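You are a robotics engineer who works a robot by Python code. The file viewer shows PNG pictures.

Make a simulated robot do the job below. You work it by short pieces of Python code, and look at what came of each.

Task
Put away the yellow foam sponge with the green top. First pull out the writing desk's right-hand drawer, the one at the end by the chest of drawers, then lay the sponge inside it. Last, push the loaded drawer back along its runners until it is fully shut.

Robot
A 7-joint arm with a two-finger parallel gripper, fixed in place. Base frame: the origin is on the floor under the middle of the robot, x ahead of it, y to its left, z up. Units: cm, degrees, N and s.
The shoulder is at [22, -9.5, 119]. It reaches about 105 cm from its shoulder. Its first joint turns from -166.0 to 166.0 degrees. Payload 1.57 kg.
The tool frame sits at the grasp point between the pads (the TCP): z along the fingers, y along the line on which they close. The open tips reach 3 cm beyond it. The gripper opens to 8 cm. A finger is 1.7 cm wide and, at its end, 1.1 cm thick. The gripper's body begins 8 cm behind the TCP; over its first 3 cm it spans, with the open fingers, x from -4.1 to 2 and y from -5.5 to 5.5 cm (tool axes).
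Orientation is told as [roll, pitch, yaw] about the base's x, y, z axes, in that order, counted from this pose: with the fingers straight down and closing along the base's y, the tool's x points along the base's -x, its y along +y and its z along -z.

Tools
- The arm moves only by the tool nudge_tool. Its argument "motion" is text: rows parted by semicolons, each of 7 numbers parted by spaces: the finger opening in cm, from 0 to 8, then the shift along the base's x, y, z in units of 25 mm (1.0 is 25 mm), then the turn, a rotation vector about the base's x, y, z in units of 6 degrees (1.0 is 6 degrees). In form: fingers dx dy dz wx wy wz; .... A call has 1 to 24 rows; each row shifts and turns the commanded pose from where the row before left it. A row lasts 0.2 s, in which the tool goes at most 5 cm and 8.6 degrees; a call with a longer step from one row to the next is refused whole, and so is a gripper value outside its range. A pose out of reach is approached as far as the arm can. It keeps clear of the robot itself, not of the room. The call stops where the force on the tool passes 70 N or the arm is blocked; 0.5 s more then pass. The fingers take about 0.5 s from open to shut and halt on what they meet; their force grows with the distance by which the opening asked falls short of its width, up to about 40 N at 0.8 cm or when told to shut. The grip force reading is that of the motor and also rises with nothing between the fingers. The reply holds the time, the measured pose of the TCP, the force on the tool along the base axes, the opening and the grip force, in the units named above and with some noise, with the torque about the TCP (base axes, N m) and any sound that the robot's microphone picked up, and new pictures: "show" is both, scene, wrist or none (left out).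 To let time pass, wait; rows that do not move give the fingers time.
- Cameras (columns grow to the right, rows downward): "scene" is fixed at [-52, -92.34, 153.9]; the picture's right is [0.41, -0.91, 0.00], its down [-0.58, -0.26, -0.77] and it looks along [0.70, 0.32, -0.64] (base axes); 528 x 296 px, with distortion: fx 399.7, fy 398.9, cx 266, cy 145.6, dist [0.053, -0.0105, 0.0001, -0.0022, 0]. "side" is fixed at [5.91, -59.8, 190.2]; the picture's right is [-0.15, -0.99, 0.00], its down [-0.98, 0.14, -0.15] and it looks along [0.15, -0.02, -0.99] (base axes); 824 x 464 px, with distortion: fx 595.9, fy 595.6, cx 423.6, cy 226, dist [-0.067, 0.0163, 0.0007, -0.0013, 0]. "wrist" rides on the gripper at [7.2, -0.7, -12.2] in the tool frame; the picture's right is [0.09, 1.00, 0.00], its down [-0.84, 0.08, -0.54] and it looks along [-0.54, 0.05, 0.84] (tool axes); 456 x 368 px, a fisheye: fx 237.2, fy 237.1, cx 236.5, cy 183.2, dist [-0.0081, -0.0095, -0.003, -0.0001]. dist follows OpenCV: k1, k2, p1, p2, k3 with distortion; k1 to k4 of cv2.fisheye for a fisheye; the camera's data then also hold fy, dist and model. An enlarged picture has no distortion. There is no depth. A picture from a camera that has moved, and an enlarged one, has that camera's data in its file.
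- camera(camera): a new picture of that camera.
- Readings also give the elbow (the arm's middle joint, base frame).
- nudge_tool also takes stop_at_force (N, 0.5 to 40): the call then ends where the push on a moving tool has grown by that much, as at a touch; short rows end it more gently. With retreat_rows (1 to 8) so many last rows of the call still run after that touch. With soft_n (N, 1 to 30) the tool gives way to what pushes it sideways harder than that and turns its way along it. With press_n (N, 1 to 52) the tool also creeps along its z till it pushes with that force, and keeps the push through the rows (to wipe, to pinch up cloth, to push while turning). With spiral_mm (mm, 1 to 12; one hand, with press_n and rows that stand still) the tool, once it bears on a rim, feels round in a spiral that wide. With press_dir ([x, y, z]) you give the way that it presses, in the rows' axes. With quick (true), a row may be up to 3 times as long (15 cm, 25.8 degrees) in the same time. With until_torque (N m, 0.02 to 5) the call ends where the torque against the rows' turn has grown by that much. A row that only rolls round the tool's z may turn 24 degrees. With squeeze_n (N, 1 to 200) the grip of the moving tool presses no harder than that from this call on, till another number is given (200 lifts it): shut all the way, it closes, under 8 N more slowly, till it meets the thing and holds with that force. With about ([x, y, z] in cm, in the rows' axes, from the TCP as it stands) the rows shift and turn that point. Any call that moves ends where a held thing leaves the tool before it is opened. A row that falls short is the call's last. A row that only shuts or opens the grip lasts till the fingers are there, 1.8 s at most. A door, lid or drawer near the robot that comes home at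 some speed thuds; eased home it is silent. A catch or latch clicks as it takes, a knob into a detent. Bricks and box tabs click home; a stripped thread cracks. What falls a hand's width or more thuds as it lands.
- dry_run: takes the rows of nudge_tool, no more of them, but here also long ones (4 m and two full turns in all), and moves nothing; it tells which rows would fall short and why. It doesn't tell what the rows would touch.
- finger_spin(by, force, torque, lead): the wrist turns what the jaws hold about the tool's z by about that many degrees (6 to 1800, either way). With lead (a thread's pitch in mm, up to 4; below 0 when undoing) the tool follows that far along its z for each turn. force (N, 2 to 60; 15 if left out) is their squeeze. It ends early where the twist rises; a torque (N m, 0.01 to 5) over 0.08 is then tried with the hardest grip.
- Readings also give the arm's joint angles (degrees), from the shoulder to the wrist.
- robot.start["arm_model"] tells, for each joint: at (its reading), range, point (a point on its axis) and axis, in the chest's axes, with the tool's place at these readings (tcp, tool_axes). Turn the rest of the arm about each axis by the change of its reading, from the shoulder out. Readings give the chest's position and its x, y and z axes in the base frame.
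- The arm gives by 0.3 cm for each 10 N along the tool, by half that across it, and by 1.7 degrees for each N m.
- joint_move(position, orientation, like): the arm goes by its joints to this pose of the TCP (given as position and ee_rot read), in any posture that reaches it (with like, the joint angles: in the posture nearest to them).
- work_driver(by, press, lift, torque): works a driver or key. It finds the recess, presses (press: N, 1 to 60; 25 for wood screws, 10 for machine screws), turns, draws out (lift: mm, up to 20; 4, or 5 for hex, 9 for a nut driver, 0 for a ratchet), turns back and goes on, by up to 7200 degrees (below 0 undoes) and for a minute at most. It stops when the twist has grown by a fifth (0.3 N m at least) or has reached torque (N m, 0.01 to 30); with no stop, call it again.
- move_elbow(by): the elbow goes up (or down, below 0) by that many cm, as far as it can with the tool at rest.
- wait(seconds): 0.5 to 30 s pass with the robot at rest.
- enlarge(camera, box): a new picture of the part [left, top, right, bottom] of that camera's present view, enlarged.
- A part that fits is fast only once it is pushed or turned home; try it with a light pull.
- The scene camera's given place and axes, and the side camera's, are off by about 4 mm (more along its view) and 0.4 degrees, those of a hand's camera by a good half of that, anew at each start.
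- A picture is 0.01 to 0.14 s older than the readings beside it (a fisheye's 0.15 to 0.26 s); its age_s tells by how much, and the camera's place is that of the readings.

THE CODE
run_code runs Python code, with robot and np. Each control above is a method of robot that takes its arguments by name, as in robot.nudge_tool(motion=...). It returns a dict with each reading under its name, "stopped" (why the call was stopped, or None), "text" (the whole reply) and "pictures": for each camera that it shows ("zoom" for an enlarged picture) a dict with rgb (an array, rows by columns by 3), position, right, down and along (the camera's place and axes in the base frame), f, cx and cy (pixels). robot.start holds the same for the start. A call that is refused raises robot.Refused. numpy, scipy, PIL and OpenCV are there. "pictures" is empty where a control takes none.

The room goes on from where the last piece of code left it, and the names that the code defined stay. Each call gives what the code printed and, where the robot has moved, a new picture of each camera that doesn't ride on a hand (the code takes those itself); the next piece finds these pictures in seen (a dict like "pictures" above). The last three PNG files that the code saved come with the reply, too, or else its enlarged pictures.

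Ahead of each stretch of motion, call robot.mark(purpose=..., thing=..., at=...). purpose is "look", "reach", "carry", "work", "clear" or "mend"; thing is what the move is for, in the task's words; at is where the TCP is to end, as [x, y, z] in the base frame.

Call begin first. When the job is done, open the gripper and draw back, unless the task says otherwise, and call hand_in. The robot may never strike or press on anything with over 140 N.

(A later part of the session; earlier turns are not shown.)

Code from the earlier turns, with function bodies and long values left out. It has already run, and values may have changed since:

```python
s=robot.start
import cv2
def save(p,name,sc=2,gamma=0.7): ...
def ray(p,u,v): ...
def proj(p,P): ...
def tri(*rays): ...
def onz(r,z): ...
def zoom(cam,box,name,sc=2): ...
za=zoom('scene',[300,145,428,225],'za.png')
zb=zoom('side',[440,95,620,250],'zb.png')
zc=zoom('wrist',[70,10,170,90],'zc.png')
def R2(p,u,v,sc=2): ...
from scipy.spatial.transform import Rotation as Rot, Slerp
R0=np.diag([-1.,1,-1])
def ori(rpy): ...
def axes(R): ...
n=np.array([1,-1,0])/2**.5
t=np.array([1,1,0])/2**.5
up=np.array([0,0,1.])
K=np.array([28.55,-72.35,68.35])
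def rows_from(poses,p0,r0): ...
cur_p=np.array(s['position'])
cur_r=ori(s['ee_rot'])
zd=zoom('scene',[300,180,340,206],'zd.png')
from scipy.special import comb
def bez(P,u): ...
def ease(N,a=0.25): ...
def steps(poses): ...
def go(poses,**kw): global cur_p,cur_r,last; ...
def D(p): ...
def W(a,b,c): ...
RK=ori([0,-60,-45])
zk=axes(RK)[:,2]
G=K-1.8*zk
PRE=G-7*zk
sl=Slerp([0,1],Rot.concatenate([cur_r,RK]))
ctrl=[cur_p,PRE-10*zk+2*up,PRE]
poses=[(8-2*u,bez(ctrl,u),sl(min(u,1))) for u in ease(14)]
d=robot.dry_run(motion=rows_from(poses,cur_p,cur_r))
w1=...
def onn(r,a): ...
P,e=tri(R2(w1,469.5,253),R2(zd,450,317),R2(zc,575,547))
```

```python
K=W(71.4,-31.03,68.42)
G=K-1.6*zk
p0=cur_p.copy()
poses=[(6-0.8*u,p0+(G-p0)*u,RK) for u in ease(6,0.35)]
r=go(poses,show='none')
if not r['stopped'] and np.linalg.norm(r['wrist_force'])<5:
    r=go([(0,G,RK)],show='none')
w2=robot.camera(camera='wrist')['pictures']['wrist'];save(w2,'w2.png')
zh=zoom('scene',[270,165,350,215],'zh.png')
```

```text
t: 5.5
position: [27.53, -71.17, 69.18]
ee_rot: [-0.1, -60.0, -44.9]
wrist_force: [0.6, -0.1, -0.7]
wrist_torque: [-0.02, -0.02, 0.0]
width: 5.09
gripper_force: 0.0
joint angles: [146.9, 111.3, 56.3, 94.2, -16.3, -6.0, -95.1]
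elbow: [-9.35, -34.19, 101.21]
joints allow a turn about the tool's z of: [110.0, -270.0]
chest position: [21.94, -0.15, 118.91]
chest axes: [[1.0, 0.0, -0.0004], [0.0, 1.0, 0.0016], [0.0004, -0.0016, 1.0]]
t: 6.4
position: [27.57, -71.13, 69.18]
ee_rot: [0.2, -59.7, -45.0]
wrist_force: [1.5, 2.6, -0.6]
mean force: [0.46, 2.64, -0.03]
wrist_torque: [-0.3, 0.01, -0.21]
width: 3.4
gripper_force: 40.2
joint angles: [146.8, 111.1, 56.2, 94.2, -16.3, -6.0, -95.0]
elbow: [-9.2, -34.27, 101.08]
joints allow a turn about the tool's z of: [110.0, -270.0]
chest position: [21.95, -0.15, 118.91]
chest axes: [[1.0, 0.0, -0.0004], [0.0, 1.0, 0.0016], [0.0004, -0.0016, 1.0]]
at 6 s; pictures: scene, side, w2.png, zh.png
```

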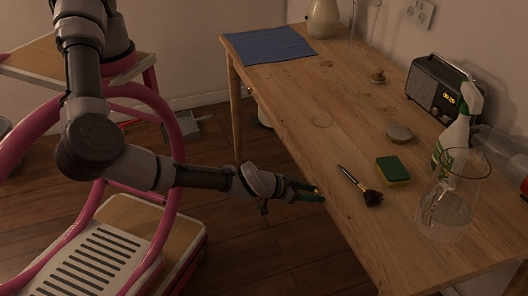

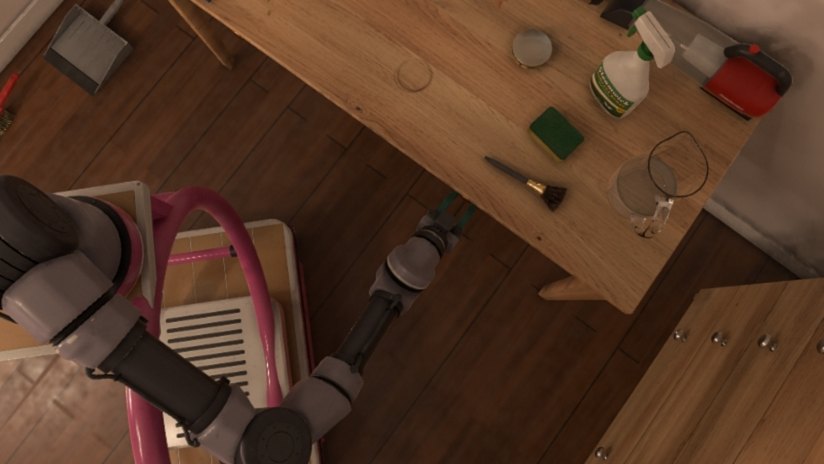

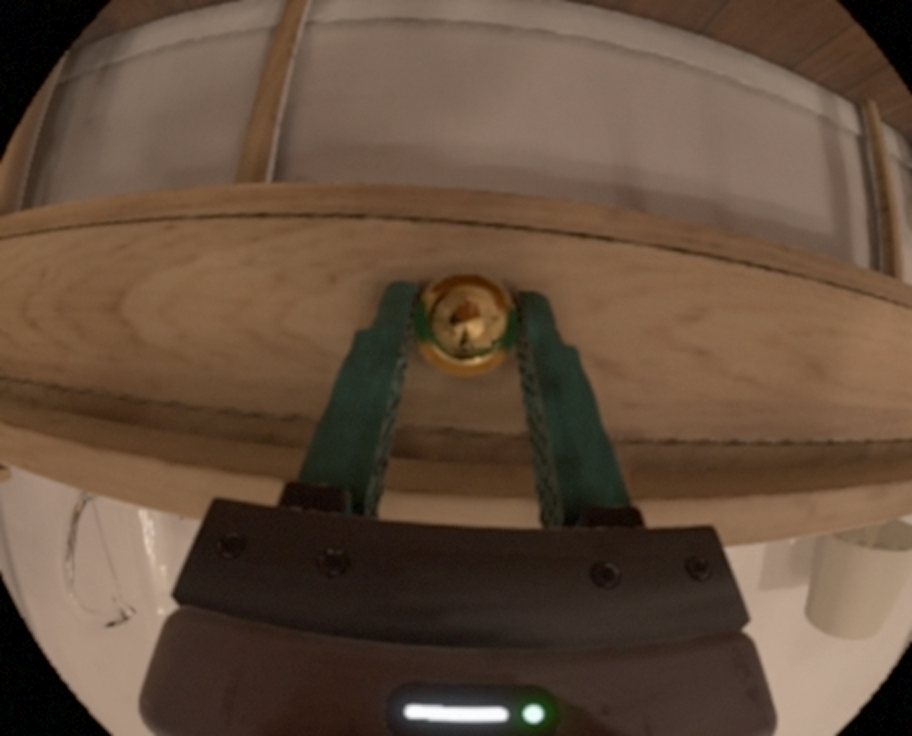

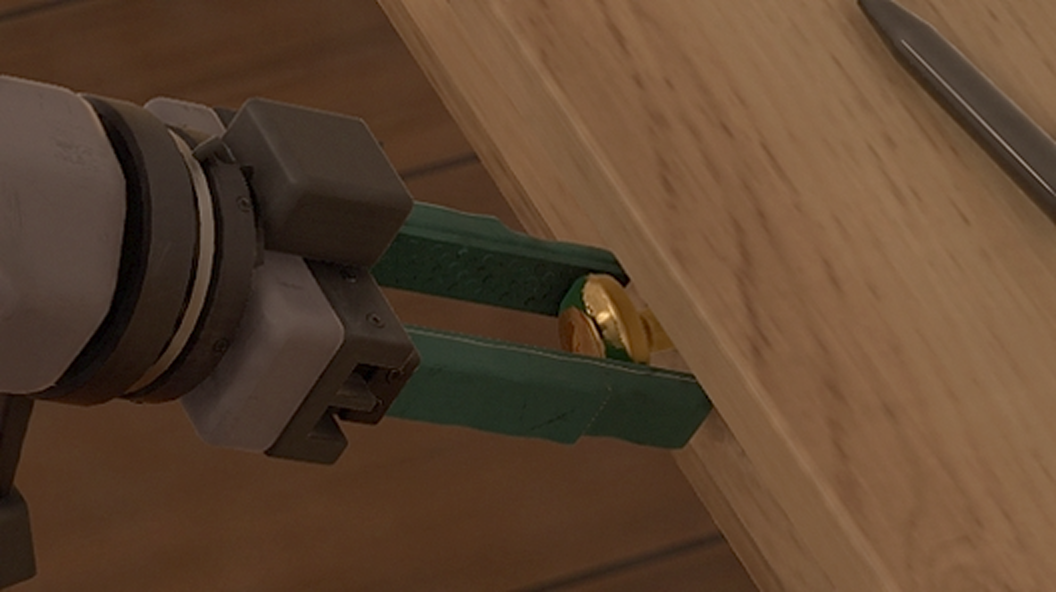

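```python
PULL=23.
G_shut=np.array(last['position'])
p0=cur_p.copy()
poses=[(0,p0-PULL*n*u,RK) for u in ease(20,0.3)]
d=robot.dry_run(motion=rows_from(poses,cur_p,cur_r));print(d['text'])
if 'every row' in d['text']:
    robot.mark(purpose='work',thing="writing desk's right-hand drawer",at=[float(x) for x in poses[-1][1]])
    r=go(poses,show='none',soft_n=10)
    print(D(cur_p),D(G_shut))
w3=robot.camera(camera='wrist')['pictures']['wrist'];save(w3,'w3.png')
zi=zoom('side',[240,60,720,380],'zi.png')
zj=zoom('scene',[180,100,420,296],'zj.png')
```

```text
every row is in reach
t: 9.1
position: [21.27, -64.84, 69.13]
ee_rot: [0.2, -60.1, -44.9]
wrist_force: [9.1, -6.7, -0.4]
wrist_torque: [0.13, -0.12, 0.38]
width: 3.42
gripper_force: 40.2
joint angles: [159.4, 110.4, 52.1, 101.3, -29.7, -2.3, -89.5]
elbow: [-14.36, -26.5, 101.39]
out of reach, approached as far as the arm can: row 9 (row 9: the arm would meet the robot's body; short by 0.3 cm and 0.0 degrees)
joints allow a turn about the tool's z of: [0.0, -270.0]
chest position: [21.96, -0.16, 118.91]
chest axes: [[1.0, 0.0, -0.0005], [0.0, 1.0, 0.0017], [0.0005, -0.0017, 1.0]]
[ 60.89 -30.81  69.13] [ 69.79 -30.8   69.18]
at 9 s; pictures: scene, side, w3.png, zi.png, zj.png
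```

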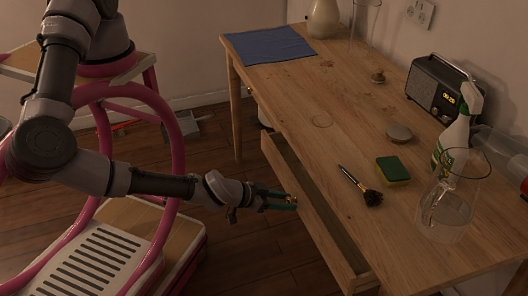

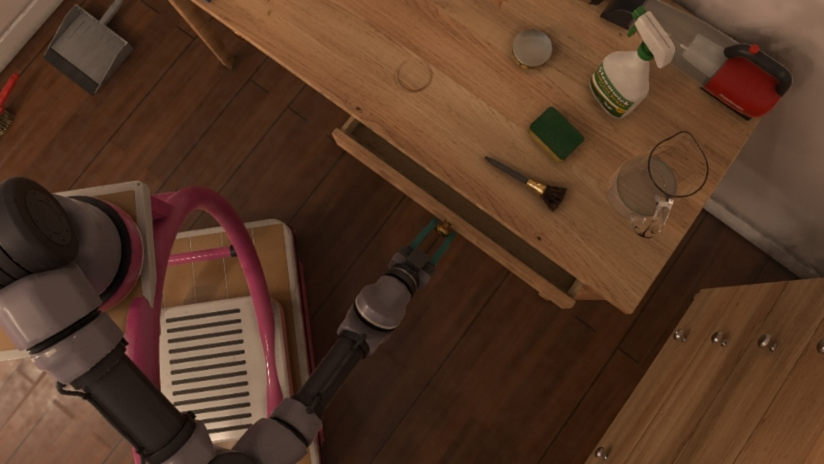

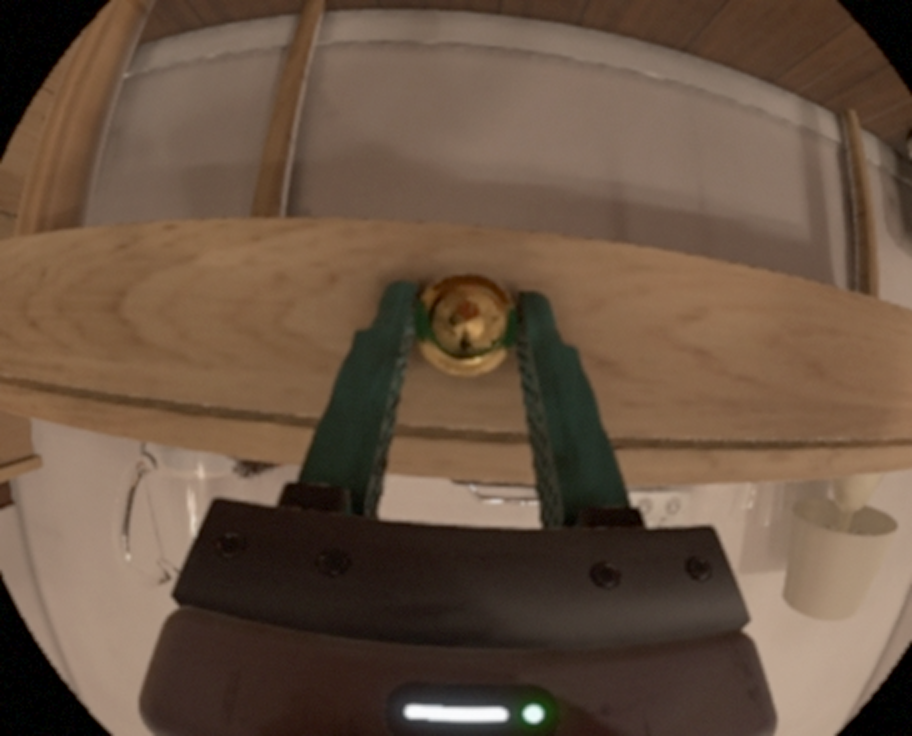

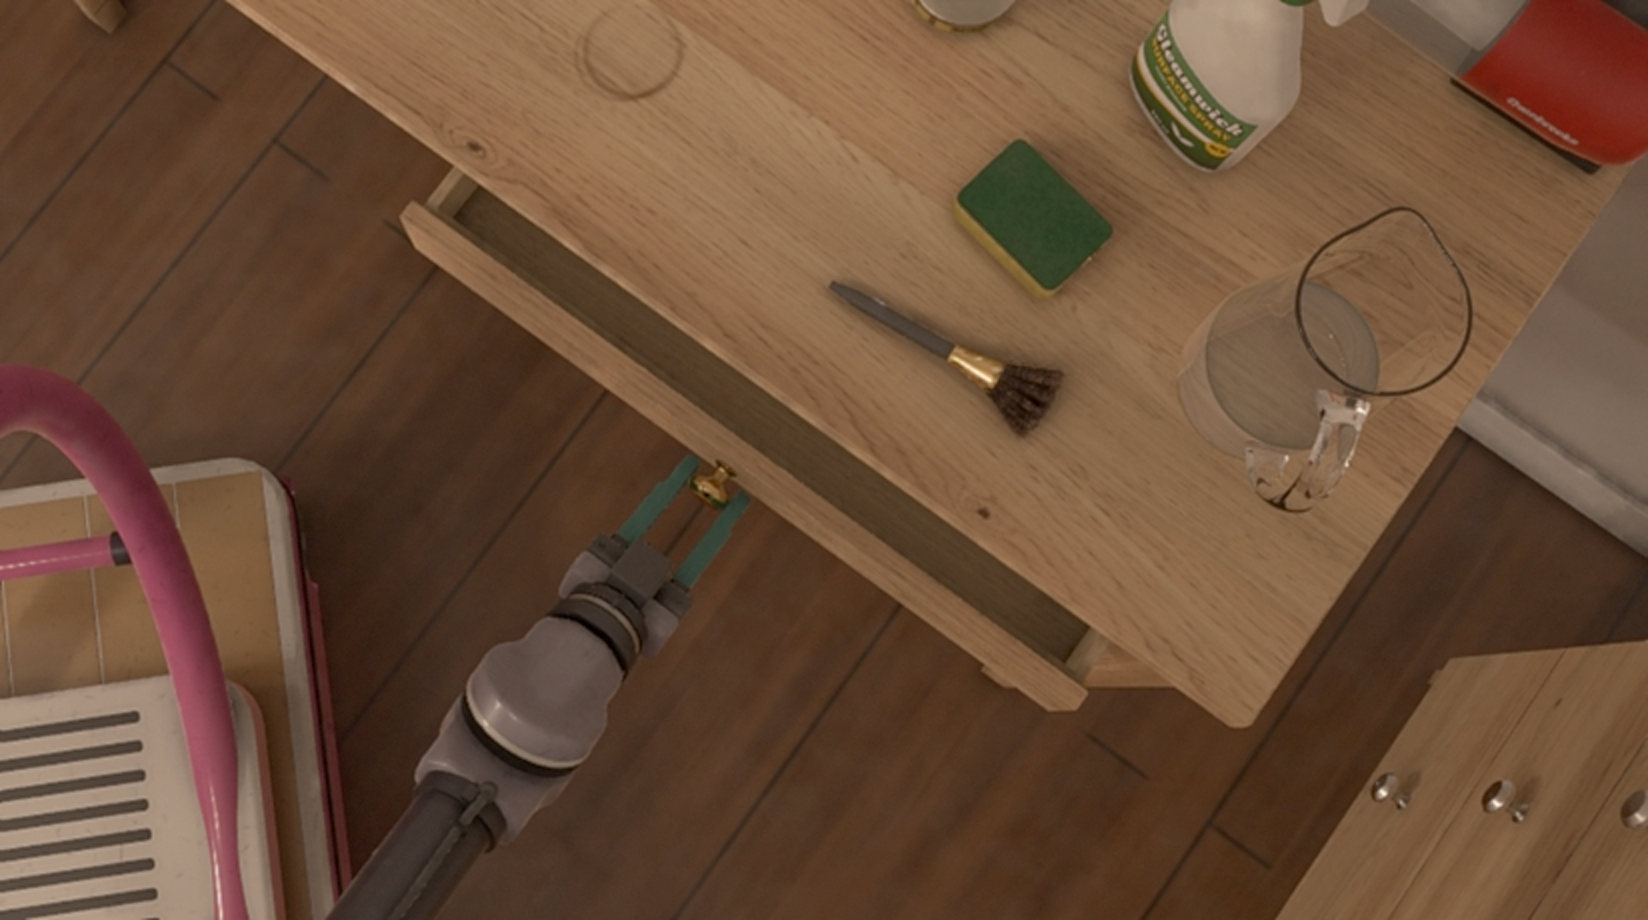

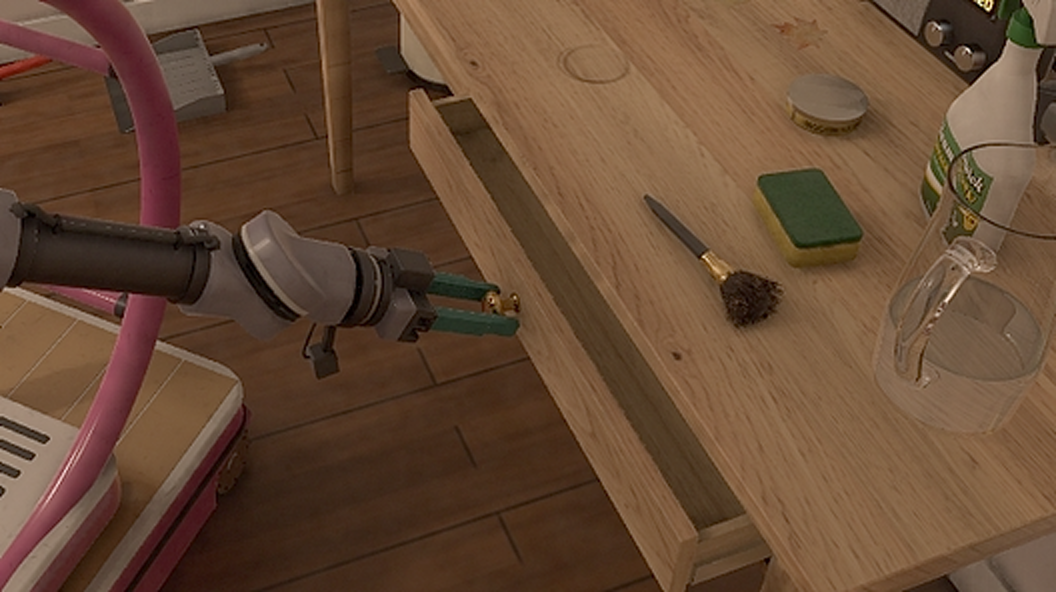

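```python
p0=cur_p.copy()
END=G_shut-PULL*n
poses=[(0,p0+(END-p0)*u,cur_r) for u in ease(14,0.3)]
d=robot.dry_run(motion=rows_from(poses,cur_p,cur_r));print(d)
```

```text
{'stopped': None, 'text': 'every row is in reach', 'every row is in reach': '', 'pictures': {}}
at 9 s; pictures: scene, side
```

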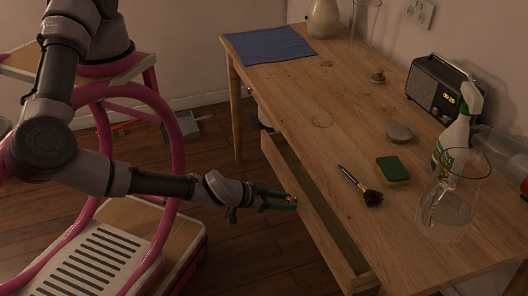

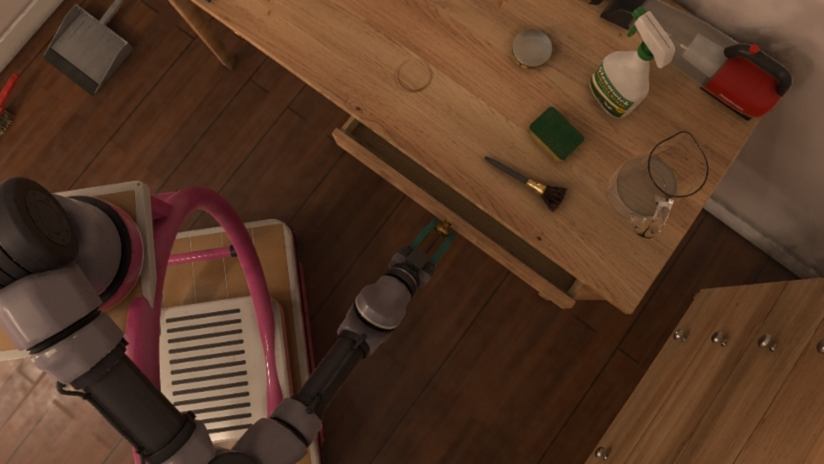

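```python
robot.mark(purpose='work',thing="writing desk's right-hand drawer",at=[float(x) for x in END])
r=go(poses,show='none')
print(D(np.array(r['position'])),D(G_shut))
w4=robot.camera(camera='wrist')['pictures']['wrist'];save(w4,'w4.png')
zi=zoom('side',[240,60,720,380],'zi.png')
zj=zoom('scene',[180,100,420,296],'zj.png')
```

```text
t: 14.5
position: [11.33, -54.86, 69.37]
ee_rot: [0.6, -60.2, -45.3]
wrist_force: [10.1, -7.6, -0.8]
wrist_torque: [0.17, -0.3, 0.26]
width: 3.42
gripper_force: 40.1
joint angles: [133.4, 84.7, 5.1, 107.0, -62.2, -66.2, 4.1]
elbow: [-7.44, -41.09, 119.23]
joints allow a turn about the tool's z of: [170.0, -270.0]
chest position: [21.96, -0.19, 118.91]
chest axes: [[1.0, 0.0, -0.0005], [0.0, 1.0, 0.002], [0.0005, -0.002, 1.0]]
[ 46.8  -30.78  69.37] [ 69.79 -30.8   69.18]
at 15 s; pictures: scene, side, w4.png, zi.png, zj.png
```

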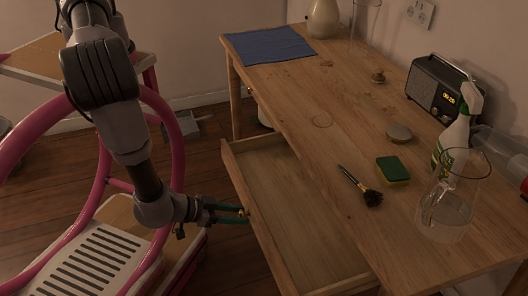

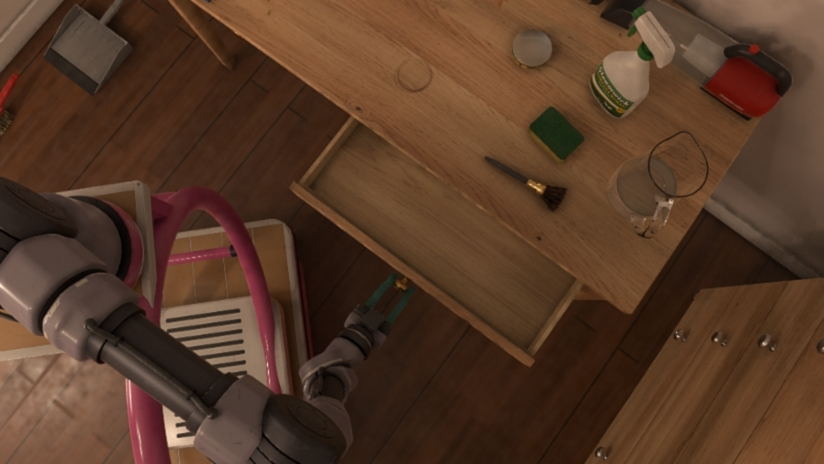

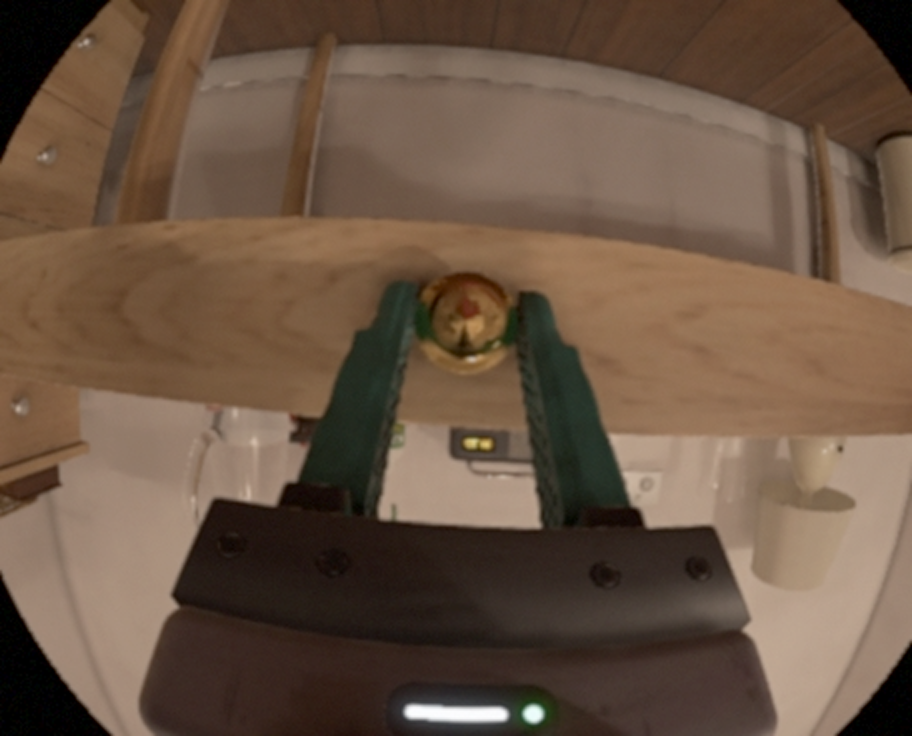

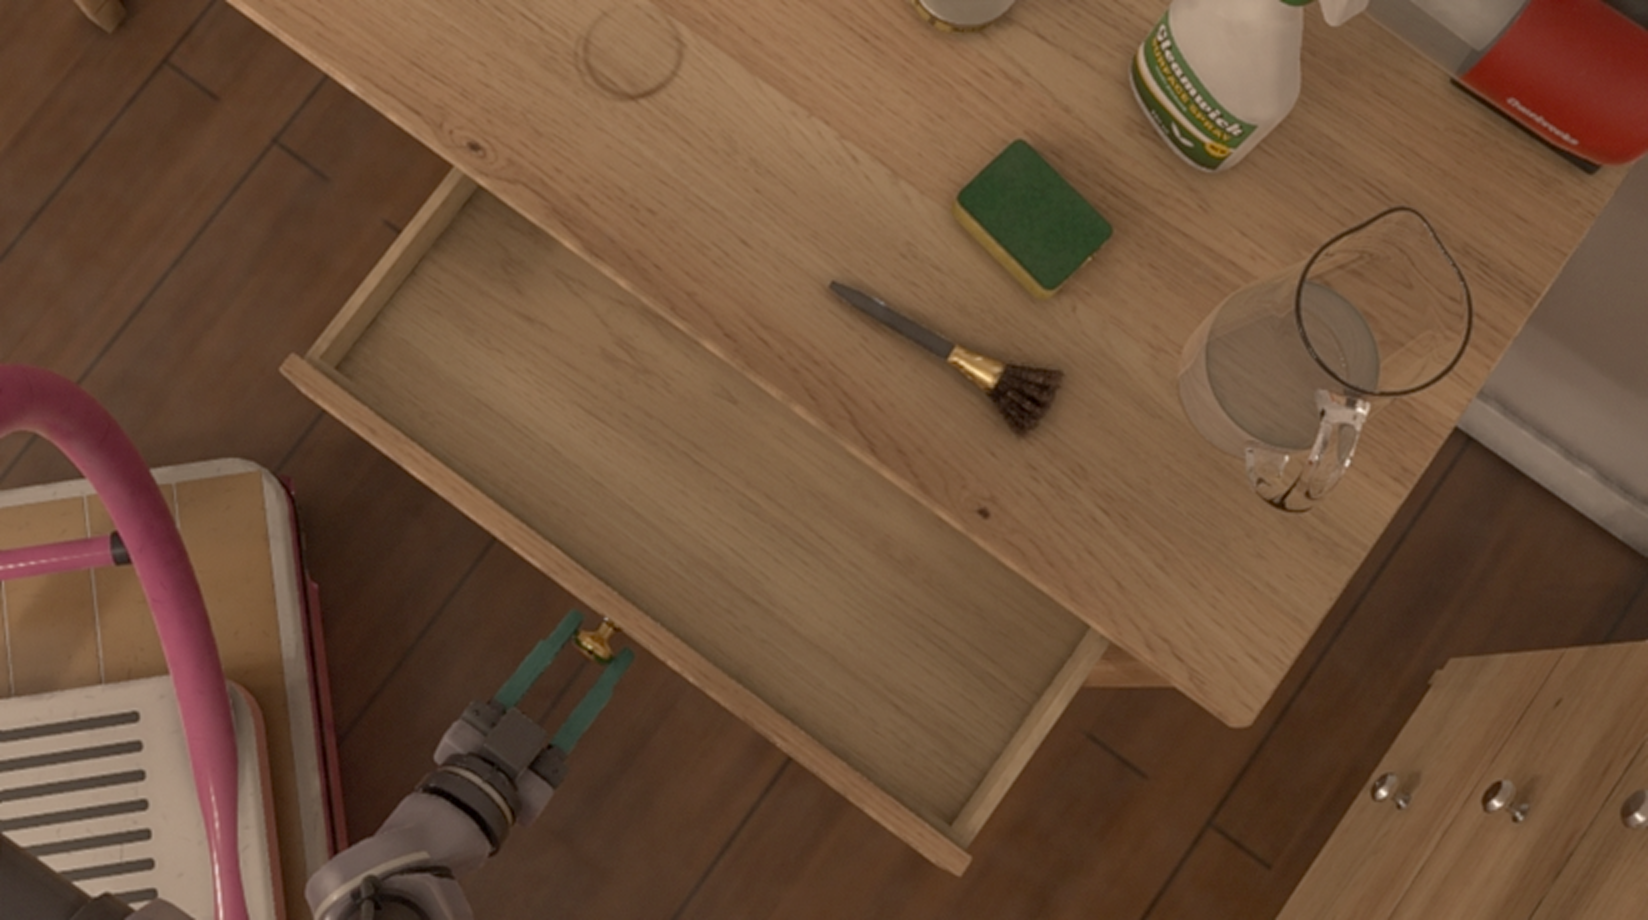

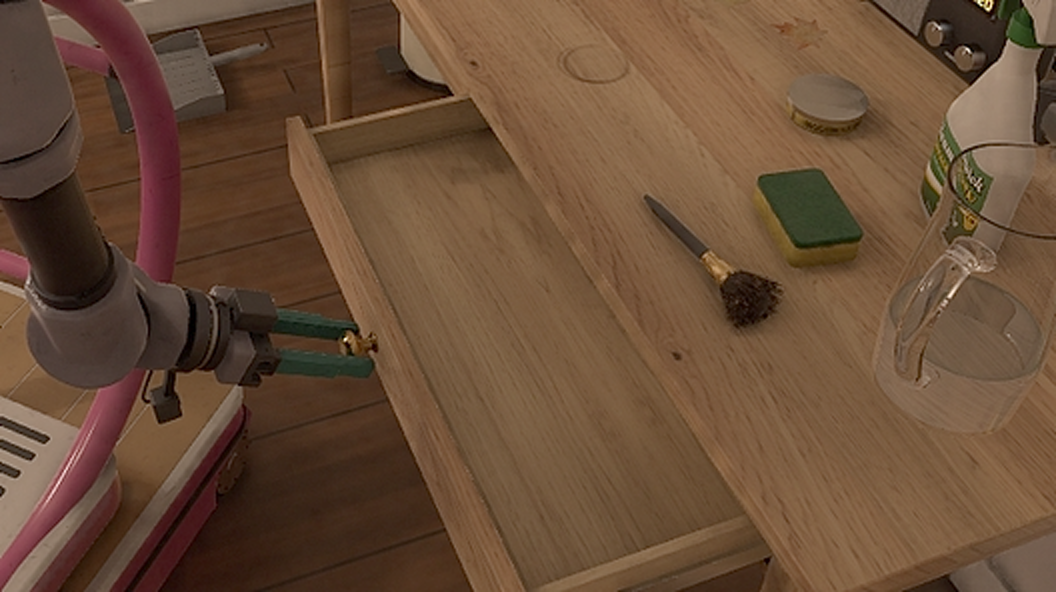

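```python
G_open=np.array(last['position'])
def plane(r1,r2):
    m=np.cross(r1[1],r2[1]);m/=np.linalg.norm(m);return m,m@r1[0]
def hit(r,pl):
    o,d=r;return o+d*(pl[1]-pl[0]@o)/(pl[0]@d)
pl=plane(R2(zi,338,368),R2(zi,481,188))
print('floor/side wall',D(hit(R2(zj,332,166),pl)),D(hit(R2(zj,488,126),pl)))
print('front top corner in',D(tri(R2(zi,295,352),R2(zj,303,116))[0]),'out',D(tri(R2(zi,280,370),R2(zj,287,120))[0]))
sd=s['pictures']['side'];sc=s['pictures']['scene']
for nm,a,b in [('nozzle',(1278,27),(1393,247)),('head back',(1335,118),(1437,305)),('neck',(1292,103),(1395,327)),('jug rim c',(1357,333),(1395,490))]:
    P,e=tri(R2(sd,*a),R2(sc,*b,sc=3));print(nm,P,D(P),e)
print('bottle base',[onz(R2(zi,*q),76.5) for q in [(1131,70),(1160,135),(1212,172)]])
for p in (zb,za):
    im=p['rgb'].astype(int)
    m=((im[...,1]-im[...,0])>4).astype(np.uint8)
    nl,lab,st,ce=cv2.connectedComponentsWithStats(m)
    c=proj(p,[36.8,-90.7,78.8])[0].astype(int)
    cs=cv2.findContours((lab==lab[c[1],c[0]]).astype(np.uint8),cv2.RETR_EXTERNAL,cv2.CHAIN_APPROX_NONE)[0][0][:,0]
    pts=np.array([onz(ray(p,*q),78.6)[:2] for q in cs],np.float32)
    print(cv2.minAreaRect(pts))
zk_=zoom('scene',[360,60,528,260],'zk.png')
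zl=zoom('side',[500,0,760,250],'zl.png')
```

```text
floor/side wall [55.11 -2.36 65.4 ] [73.9  -2.62 65.96]
front top corner in [52.46 -1.17 72.38] out [50.74 -1.07 72.24]
nozzle [  48.14 -101.19  102.18] [105.59 -37.51 102.18] [0.11511479441551148, 0.1151147944154771]
head back [  40.03 -104.52  102.07] [102.21 -45.61 102.07] [0.45549363393587133, 0.45549363393587095]
neck [  43.4  -103.     97.64] [103.53 -42.14  97.64] [0.1017999420164251, 0.1017999420164221]
jug rim c [  23.43 -104.58   96.59] [ 90.51 -57.38  96.59] [0.04805595502045516, 0.048055955020472295]
bottle base [array([ 46.86, -99.9 ,  76.5 ]), array([  41.81, -101.02,   76.5 ]), array([  38.6 , -104.13,   76.5 ])]
((36.816123962402344, -90.63563537597656), (9.354547500610352, 6.4460649490356445), 34.903160095214844)
((36.831050872802734, -90.79318237304688), (9.603927612304688, 6.469611167907715), 34.33417892456055)
at 15 s; pictures: zk.png, zl.png
```

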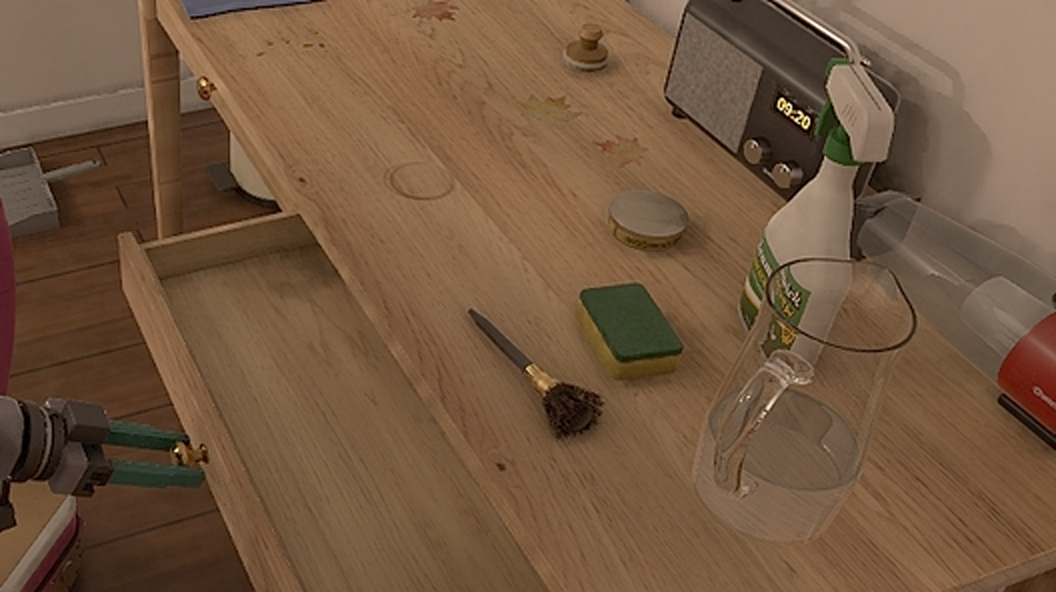

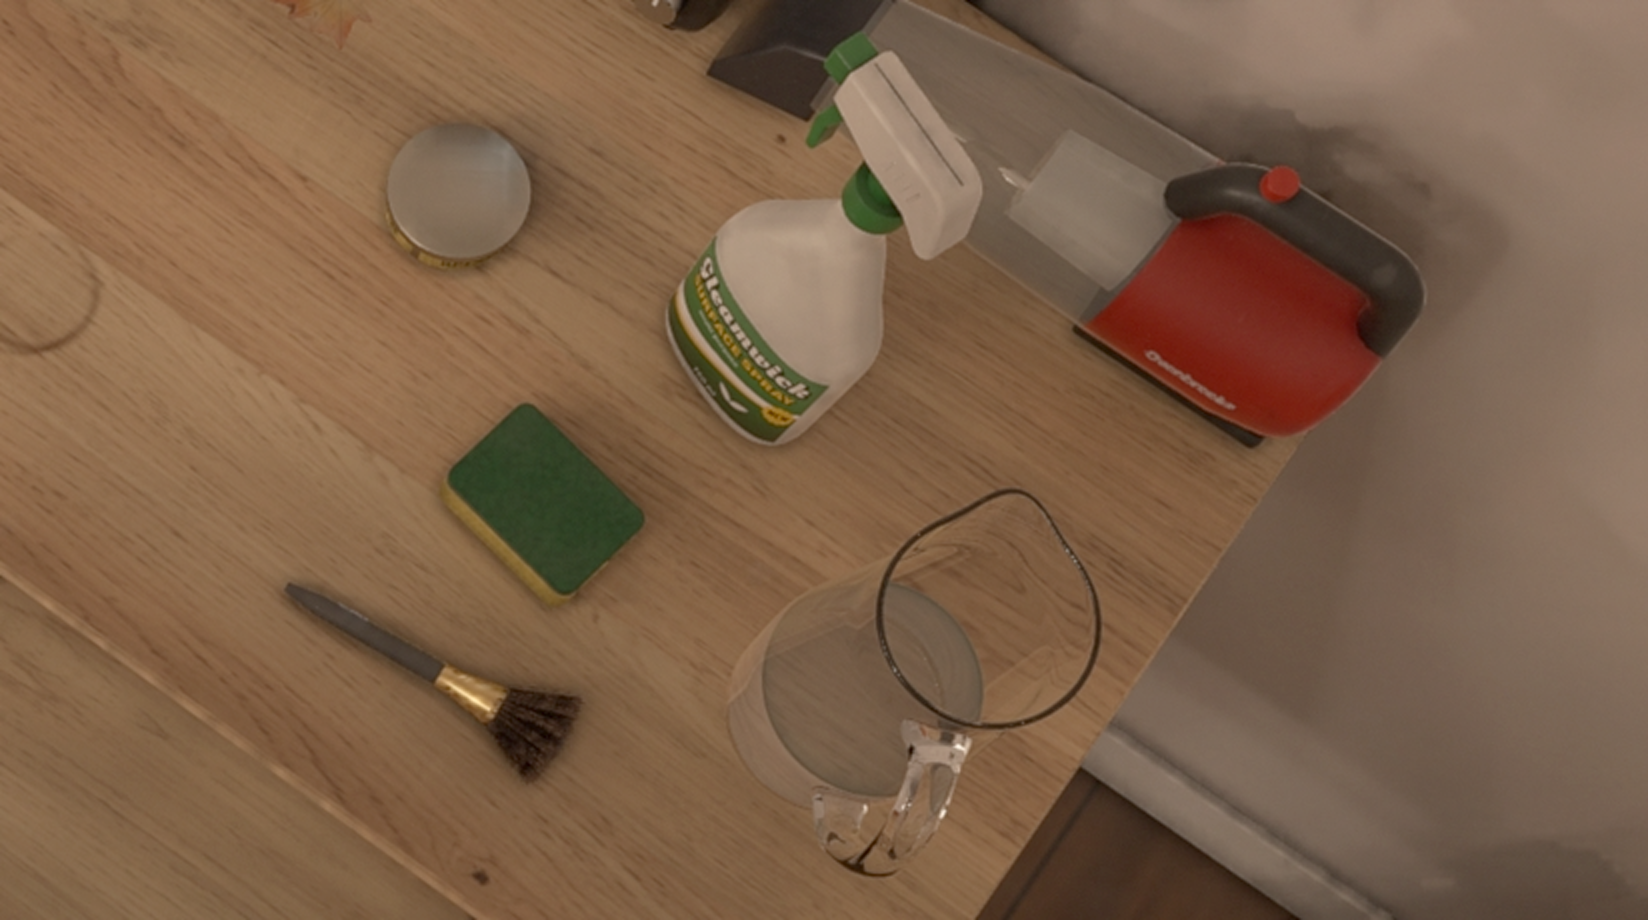

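```python
am=s['arm_model']
CH=np.array(s['chest position'])
def fk(q):
    T=np.eye(4);pts=[];ax=[]
    for i in range(7):
        a=np.array(am['axis'][i]);a/=np.linalg.norm(a);p=np.array(am['point'][i])
        pts.append(T[:3,:3]@p+T[:3,3]+CH);ax.append(T[:3,:3]@a)
        Rm=Rot.from_rotvec(a*np.radians(q[i]-am['at'][i])).as_matrix()
        M=np.eye(4);M[:3,:3]=Rm;M[:3,3]=p-Rm@p;T=T@M
    return T[:3,:3]@np.array(am['tcp'])+T[:3,3]+CH,T[:3,:3]@np.array(am['tool_axes']).T,np.array(pts),np.array(ax)
print(fk(last['joint angles'])[0])
S=np.array([36.82,-90.7,77.3])
for pit,rol in [(0,0),(10,0),(15,0),(20,0),(25,0),(30,0),(40,0),(0,-5),(0,-10),(0,-15),(10,-5),(15,-5),(20,-5),(15,-10)]:
    R=ori([rol,pit,34.7]);z=axes(R)[:,2]
    P=S-2.0*z
    ps=[(8,cur_p-3*zk+6*up,cur_r),(8,W(62,-33,88),Slerp([0,1],Rot.concatenate([cur_r,R]))(0.6)),(8,P+6*up,R),(8,P,R)]
    print(pit,rol,z,robot.dry_run(motion=rows_from(ps,cur_p,cur_r))['text'])
```

```text
[ 11.21 -54.75  69.49]
0 0 [ 0.  0. -1.] would fall short: row 4 (row 4: the arm is stretched; short by 6.0 cm and 0.0 degrees; no clear posture reaches the last pose from here; it does with the tool turned by [-25.0, -17.0, 0.0] degrees about the base axes)
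10 0 [-0.14 -0.1  -0.98] every row is in reach
15 0 [-0.21 -0.15 -0.97] every row is in reach
20 0 [-0.28 -0.19 -0.94] every row is in reach
25 0 [-0.35 -0.24 -0.91] every row is in reach
30 0 [-0.41 -0.28 -0.87] every row is in reach
40 0 [-0.53 -0.37 -0.77] every row is in reach
0 -5 [ 0.05 -0.07 -1.  ] every row is in reach
0 -10 [ 0.1  -0.14 -0.98] every row is in reach
0 -15 [ 0.15 -0.21 -0.97] every row is in reach
10 -5 [-0.09 -0.17 -0.98] every row is in reach
15 -5 [-0.16 -0.22 -0.96] every row is in reach
20 -5 [-0.23 -0.27 -0.94] every row is in reach
15 -10 [-0.11 -0.29 -0.95] every row is in reach
at 15 s; pictures: scene, side
```

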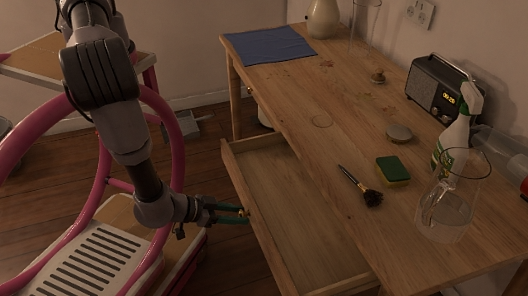

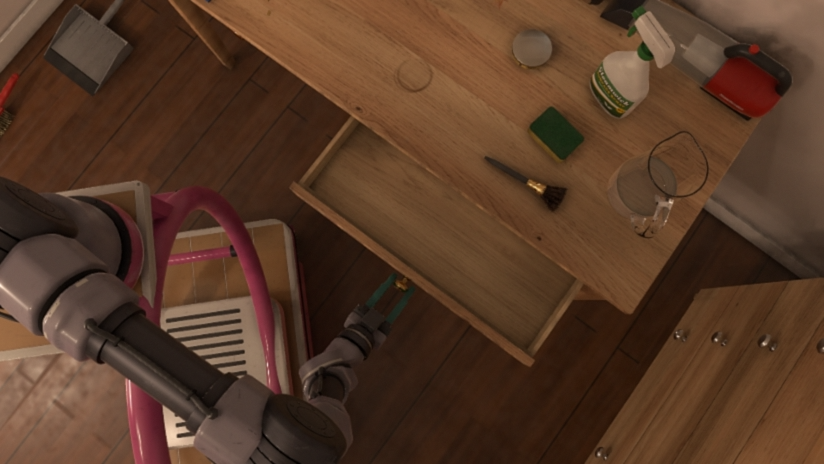

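```python
def handpts(g=8):
    P=[]
    for sy in(-1,1):
        for x in(-.85,.85):
            for z in np.linspace(-8,3,8):
                for y in (g/2,g/2+(1.1 if z>0 else 1.5)): P.append((x,sy*y,z))
    for x in(-4.1,-1,2):
        for y in(-5.5,0,5.5):
            for z in(-8,-11,-14):P.append((x,y,z))
    for dx in(-1.5,2.5):
        for dy in(-1.7,1.7):
            for dz in(-2.5,1):P.append((7.2+dx,-.7+dy,-12.2+dz))
    for a in np.linspace(0,2*np.pi,12,endpoint=False):
        for z in(-18,-22.5,-27):P.append((7*np.cos(a),7*np.sin(a),z))
    return np.array(P)
def boxd(Q,lo,hi):
    d=np.maximum(np.array(lo)-Q,Q-np.array(hi));return np.linalg.norm(np.maximum(d,0),axis=1)+np.minimum(d.max(1),0)
def clear(poses,pull=23,extra=None):
    res={}
    for i,(g,p,r) in enumerate(poses):
        H=handpts(max(g,0))
        if extra is not None:H=np.vstack([H,extra])
        X=p+H@axes(r).T;Q=np.stack([X@n,X@t,X[:,2]],1)
        o={'desk':boxd(Q,[69.5,-70,73.5],[120,70,75.8]),'front':boxd(Q,[73.7-pull,-62,64],[75.6-pull,0,72.5]),'floor':boxd(Q,[74-pull,-62,64],[100,0,65.6]),
           'knob':boxd(Q,[70.5-pull,-32.6,66.7],[74-pull,-29.1,70.2]),'jug':boxd(Q,[82,-66,75],[98,-51.2,97]),'bottle':boxd(Q,[100,-48,75],[108,-36,104]),'brush':boxd(Q,[76,-46,75],[83,-29,79.5]),'tin':boxd(Q,[96,-30,75],[106,-20,79])}
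        for k,v in o.items():
            if k not in res or v.min()<res[k][0]:res[k]=(round(float(v.min()),2),i)
    return res
RS=ori([-3,25,34.7]);zs=axes(RS)[:,2]
GS=np.array([36.82,-90.7,77.7])-1.9*zs
PS=GS-6*zs
sl=Slerp([0,1],Rot.concatenate([cur_r,RS]))
ctrl=[cur_p,cur_p-5*n+12*up,W(60,-31,92),PS-7*zs-4*n,PS]
poses=[(min(8,5.4+10*u),bez(ctrl,u),sl(min(u,1))) for u in ease(19,0.22)]
print(GS,steps(poses).max(0));print(clear(poses))
for g,p,r in poses: print(D(p+3*axes(r)[:,2]))
print(robot.dry_run(motion=rows_from(poses+[(8,GS,RS)],cur_p,cur_r))['text'])
```

```text
[ 37.42 -90.16  79.42] [4.7  7.44]
{'desk': (5.73, 18), 'front': (0.99, 0), 'floor': (2.77, 0), 'knob': (0.91, 0), 'jug': (12.34, 14), 'bottle': (4.25, 18), 'brush': (3.14, 18), 'tin': (6.79, 18)}
[ 49.23 -30.78  68.05]
[ 48.83 -30.75  69.13]
[ 48.51 -30.72  70.9 ]
[ 48.73 -30.69  73.29]
[ 49.93 -30.71  75.98]
[ 52.02 -30.77  78.42]
[ 54.88 -30.88  80.58]
[ 58.36 -31.05  82.42]
[ 62.32 -31.28  83.9 ]
[ 66.58 -31.58  85.01]
[ 71.   -31.96  85.72]
[ 75.39 -32.41  86.04]
[ 79.58 -32.95  85.96]
[ 83.37 -33.58  85.5 ]
[ 86.57 -34.31  84.67]
[ 88.65 -35.01  83.7 ]
[ 89.72 -35.55  82.87]
[ 90.17 -35.9   82.33]
[ 90.29 -36.02  82.13]
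every row is in reach
at 15 s; pictures: scene, side
```

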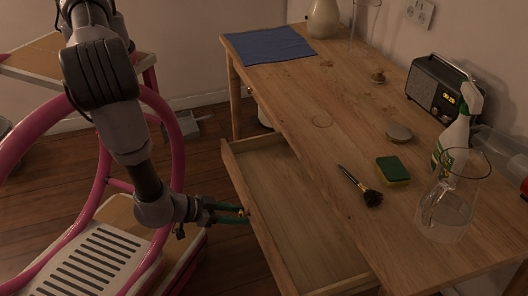

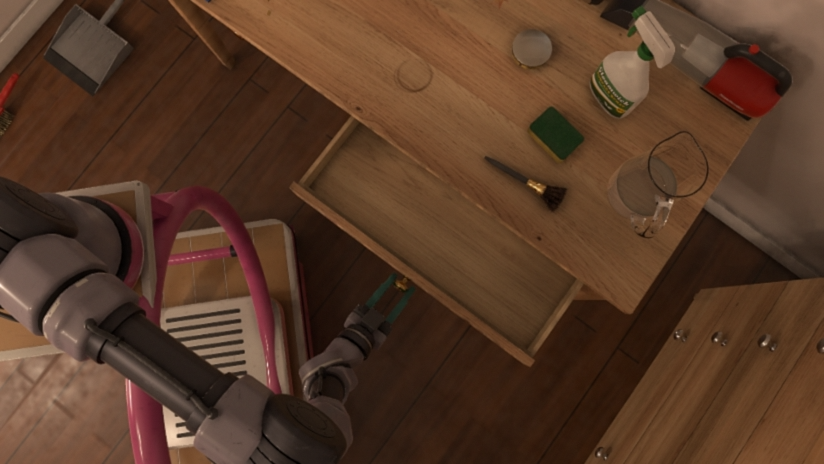

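```python
ctrl=[cur_p,cur_p-7*n+12*up,W(60,-31,92),PS-7*zs-4*n,PS]
poses=[(min(8,5.4+10*u),bez(ctrl,u),sl(min(u,1))) for u in ease(20,0.22)]
print(steps(poses).max(0));print(clear(poses[1:]))
d=robot.dry_run(motion=rows_from(poses+[(8,GS,RS)],cur_p,cur_r))['text'];print(d)
if 'every row' in d:
    robot.mark(purpose='clear',thing="writing desk's right-hand drawer",at=[float(x) for x in cur_p])
    r=go([(5.4,cur_p,cur_r)],show='none')
    assert r['width']>4.8
    robot.mark(purpose='reach',thing="yellow foam sponge with the green top",at=[float(x) for x in GS])
    r=go(poses,show='none')
    w5=robot.camera(camera='wrist')['pictures']['wrist'];save(w5,'w5.png')
    zm=zoom('wrist',[130,40,340,260],'zm.png')
```

```text
[4.57 7.06]
{'desk': (5.73, 18), 'front': (1.45, 0), 'floor': (3.83, 0), 'knob': (0.96, 0), 'jug': (12.29, 13), 'bottle': (4.25, 18), 'brush': (3.14, 18), 'tin': (6.79, 18)}
every row is in reach
t: 16.1
position: [11.29, -54.83, 69.37]
ee_rot: [0.8, -60.1, -45.7]
wrist_force: [-0.1, 0.0, 0.0]
mean force: [0.67, -0.41, 0.45]
wrist_torque: [0.0, -0.01, -0.01]
width: 5.42
gripper_force: 0.1
joint angles: [133.5, 84.7, 5.1, 107.0, -62.3, -66.0, 4.2]
elbow: [-8.05, -41.31, 118.78]
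joints allow a turn about the tool's z of: [180.0, -270.0]
chest position: [21.94, -0.15, 118.92]
chest axes: [[1.0, 0.0, -0.0003], [0.0, 1.0, 0.0016], [0.0003, -0.0016, 1.0]]
t: 20.7
position: [38.97, -88.08, 84.93]
ee_rot: [-3.2, 25.0, 34.5]
wrist_force: [-0.2, -0.1, -0.4]
wrist_torque: [0.02, -0.01, 0.02]
width: 7.83
gripper_force: 0.0
joint angles: [52.7, 83.7, -49.1, 53.2, -131.7, -53.6, 77.4]
elbow: [45.78, -45.84, 120.97]
joints allow a turn about the tool's z of: [100.0, -260.0]
chest position: [22.17, -0.22, 118.88]
chest axes: [[1.0, 0.0001, -0.0009], [-0.0001, 1.0, 0.0021], [0.0009, -0.0021, 1.0]]
at 21 s; pictures: scene, side, w5.png, zm.png
```

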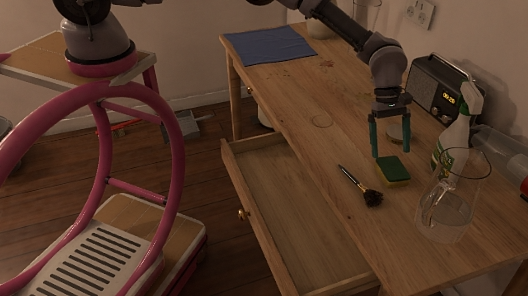

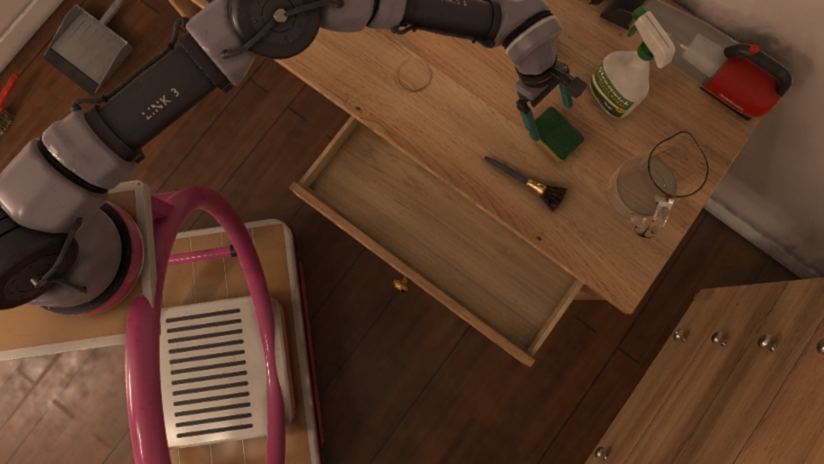

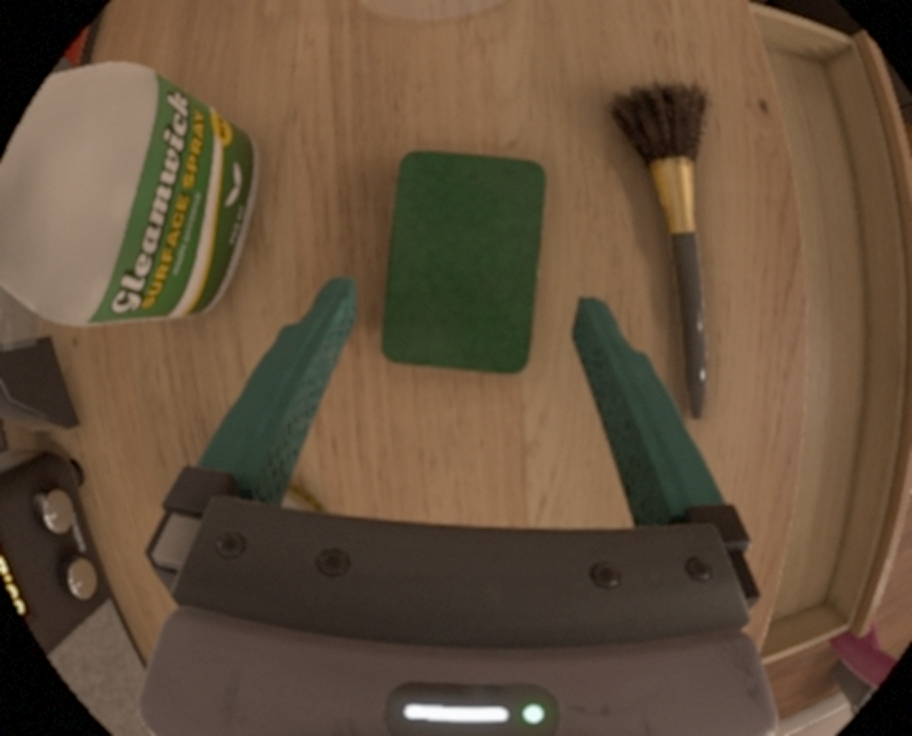

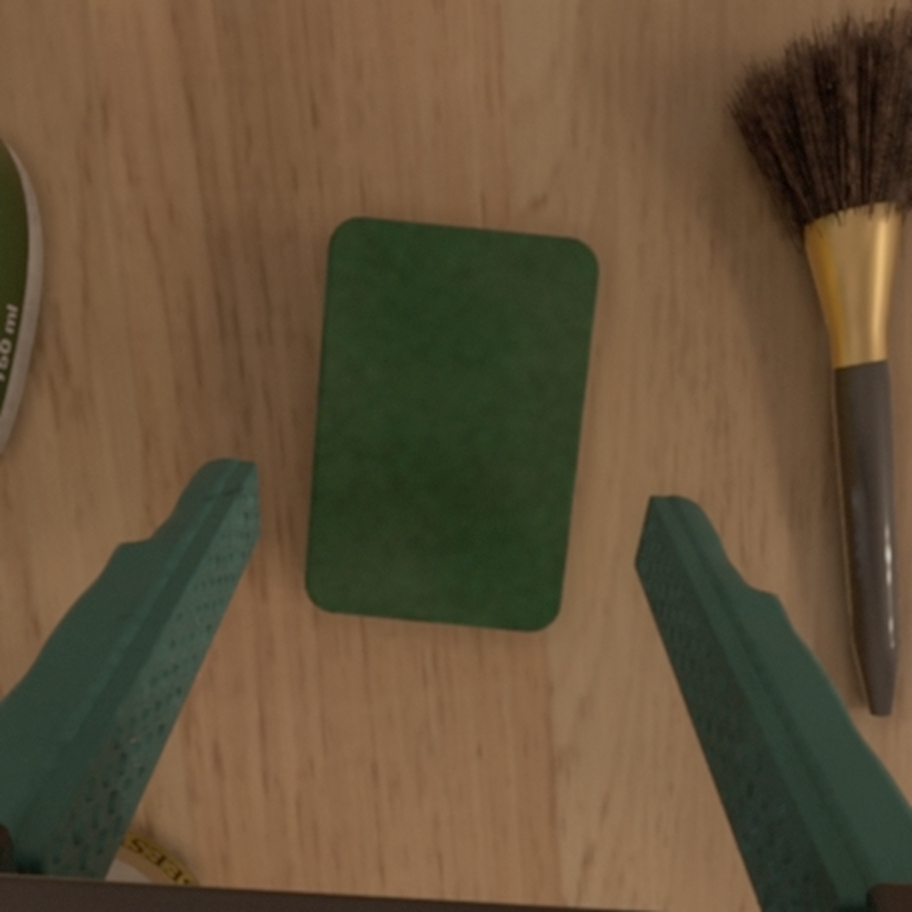

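```python
def sponge_rect(p,guess,z):
    im=p['rgb'].astype(int)
    m=(((im[...,1]-im[...,0])>3)).astype(np.uint8)
    nl,lab,st,ce=cv2.connectedComponentsWithStats(m)
    c=proj(p,guess)[0].astype(int)
    cs=cv2.findContours((lab==lab[c[1],c[0]]).astype(np.uint8),cv2.RETR_EXTERNAL,cv2.CHAIN_APPROX_NONE)[0][0][:,0]
    pts=np.array([onz(ray(p,*q),z)[:2] for q in cs],np.float32)
    return cv2.minAreaRect(pts)
print(sponge_rect(zm,[36.8,-90.7,78.8],78.75))
A=axes(ori(last['ee_rot']));pp=np.array(last['position'])
for q in [(253,461),(650,496)]:
    o,d=R2(zm,*q);o=(o-pp)@A;d=d@A
    print(o+d*(3-o[2])/d[2])
print(cur_p,pp)
print('brush tip',tri(R2(za,343,146),R2(zb,554,374),R2(zm,881,713)))
```

```text
((36.63029098510742, -90.49365234375), (9.392822265625, 6.381600379943848), 35.04049301147461)
[ 0.85 -4.09  3.  ]
[0.84 3.88 3.  ]
[ 39.33 -88.46  84.85] [ 38.97 -88.08  84.93]
brush tip (array([ 34.48, -76.27,  76.4 ]), [0.03842107266795554, 0.030746225475193904, 0.019680870852003828])
at 21 s; pictures: none, as the robot has not moved
```

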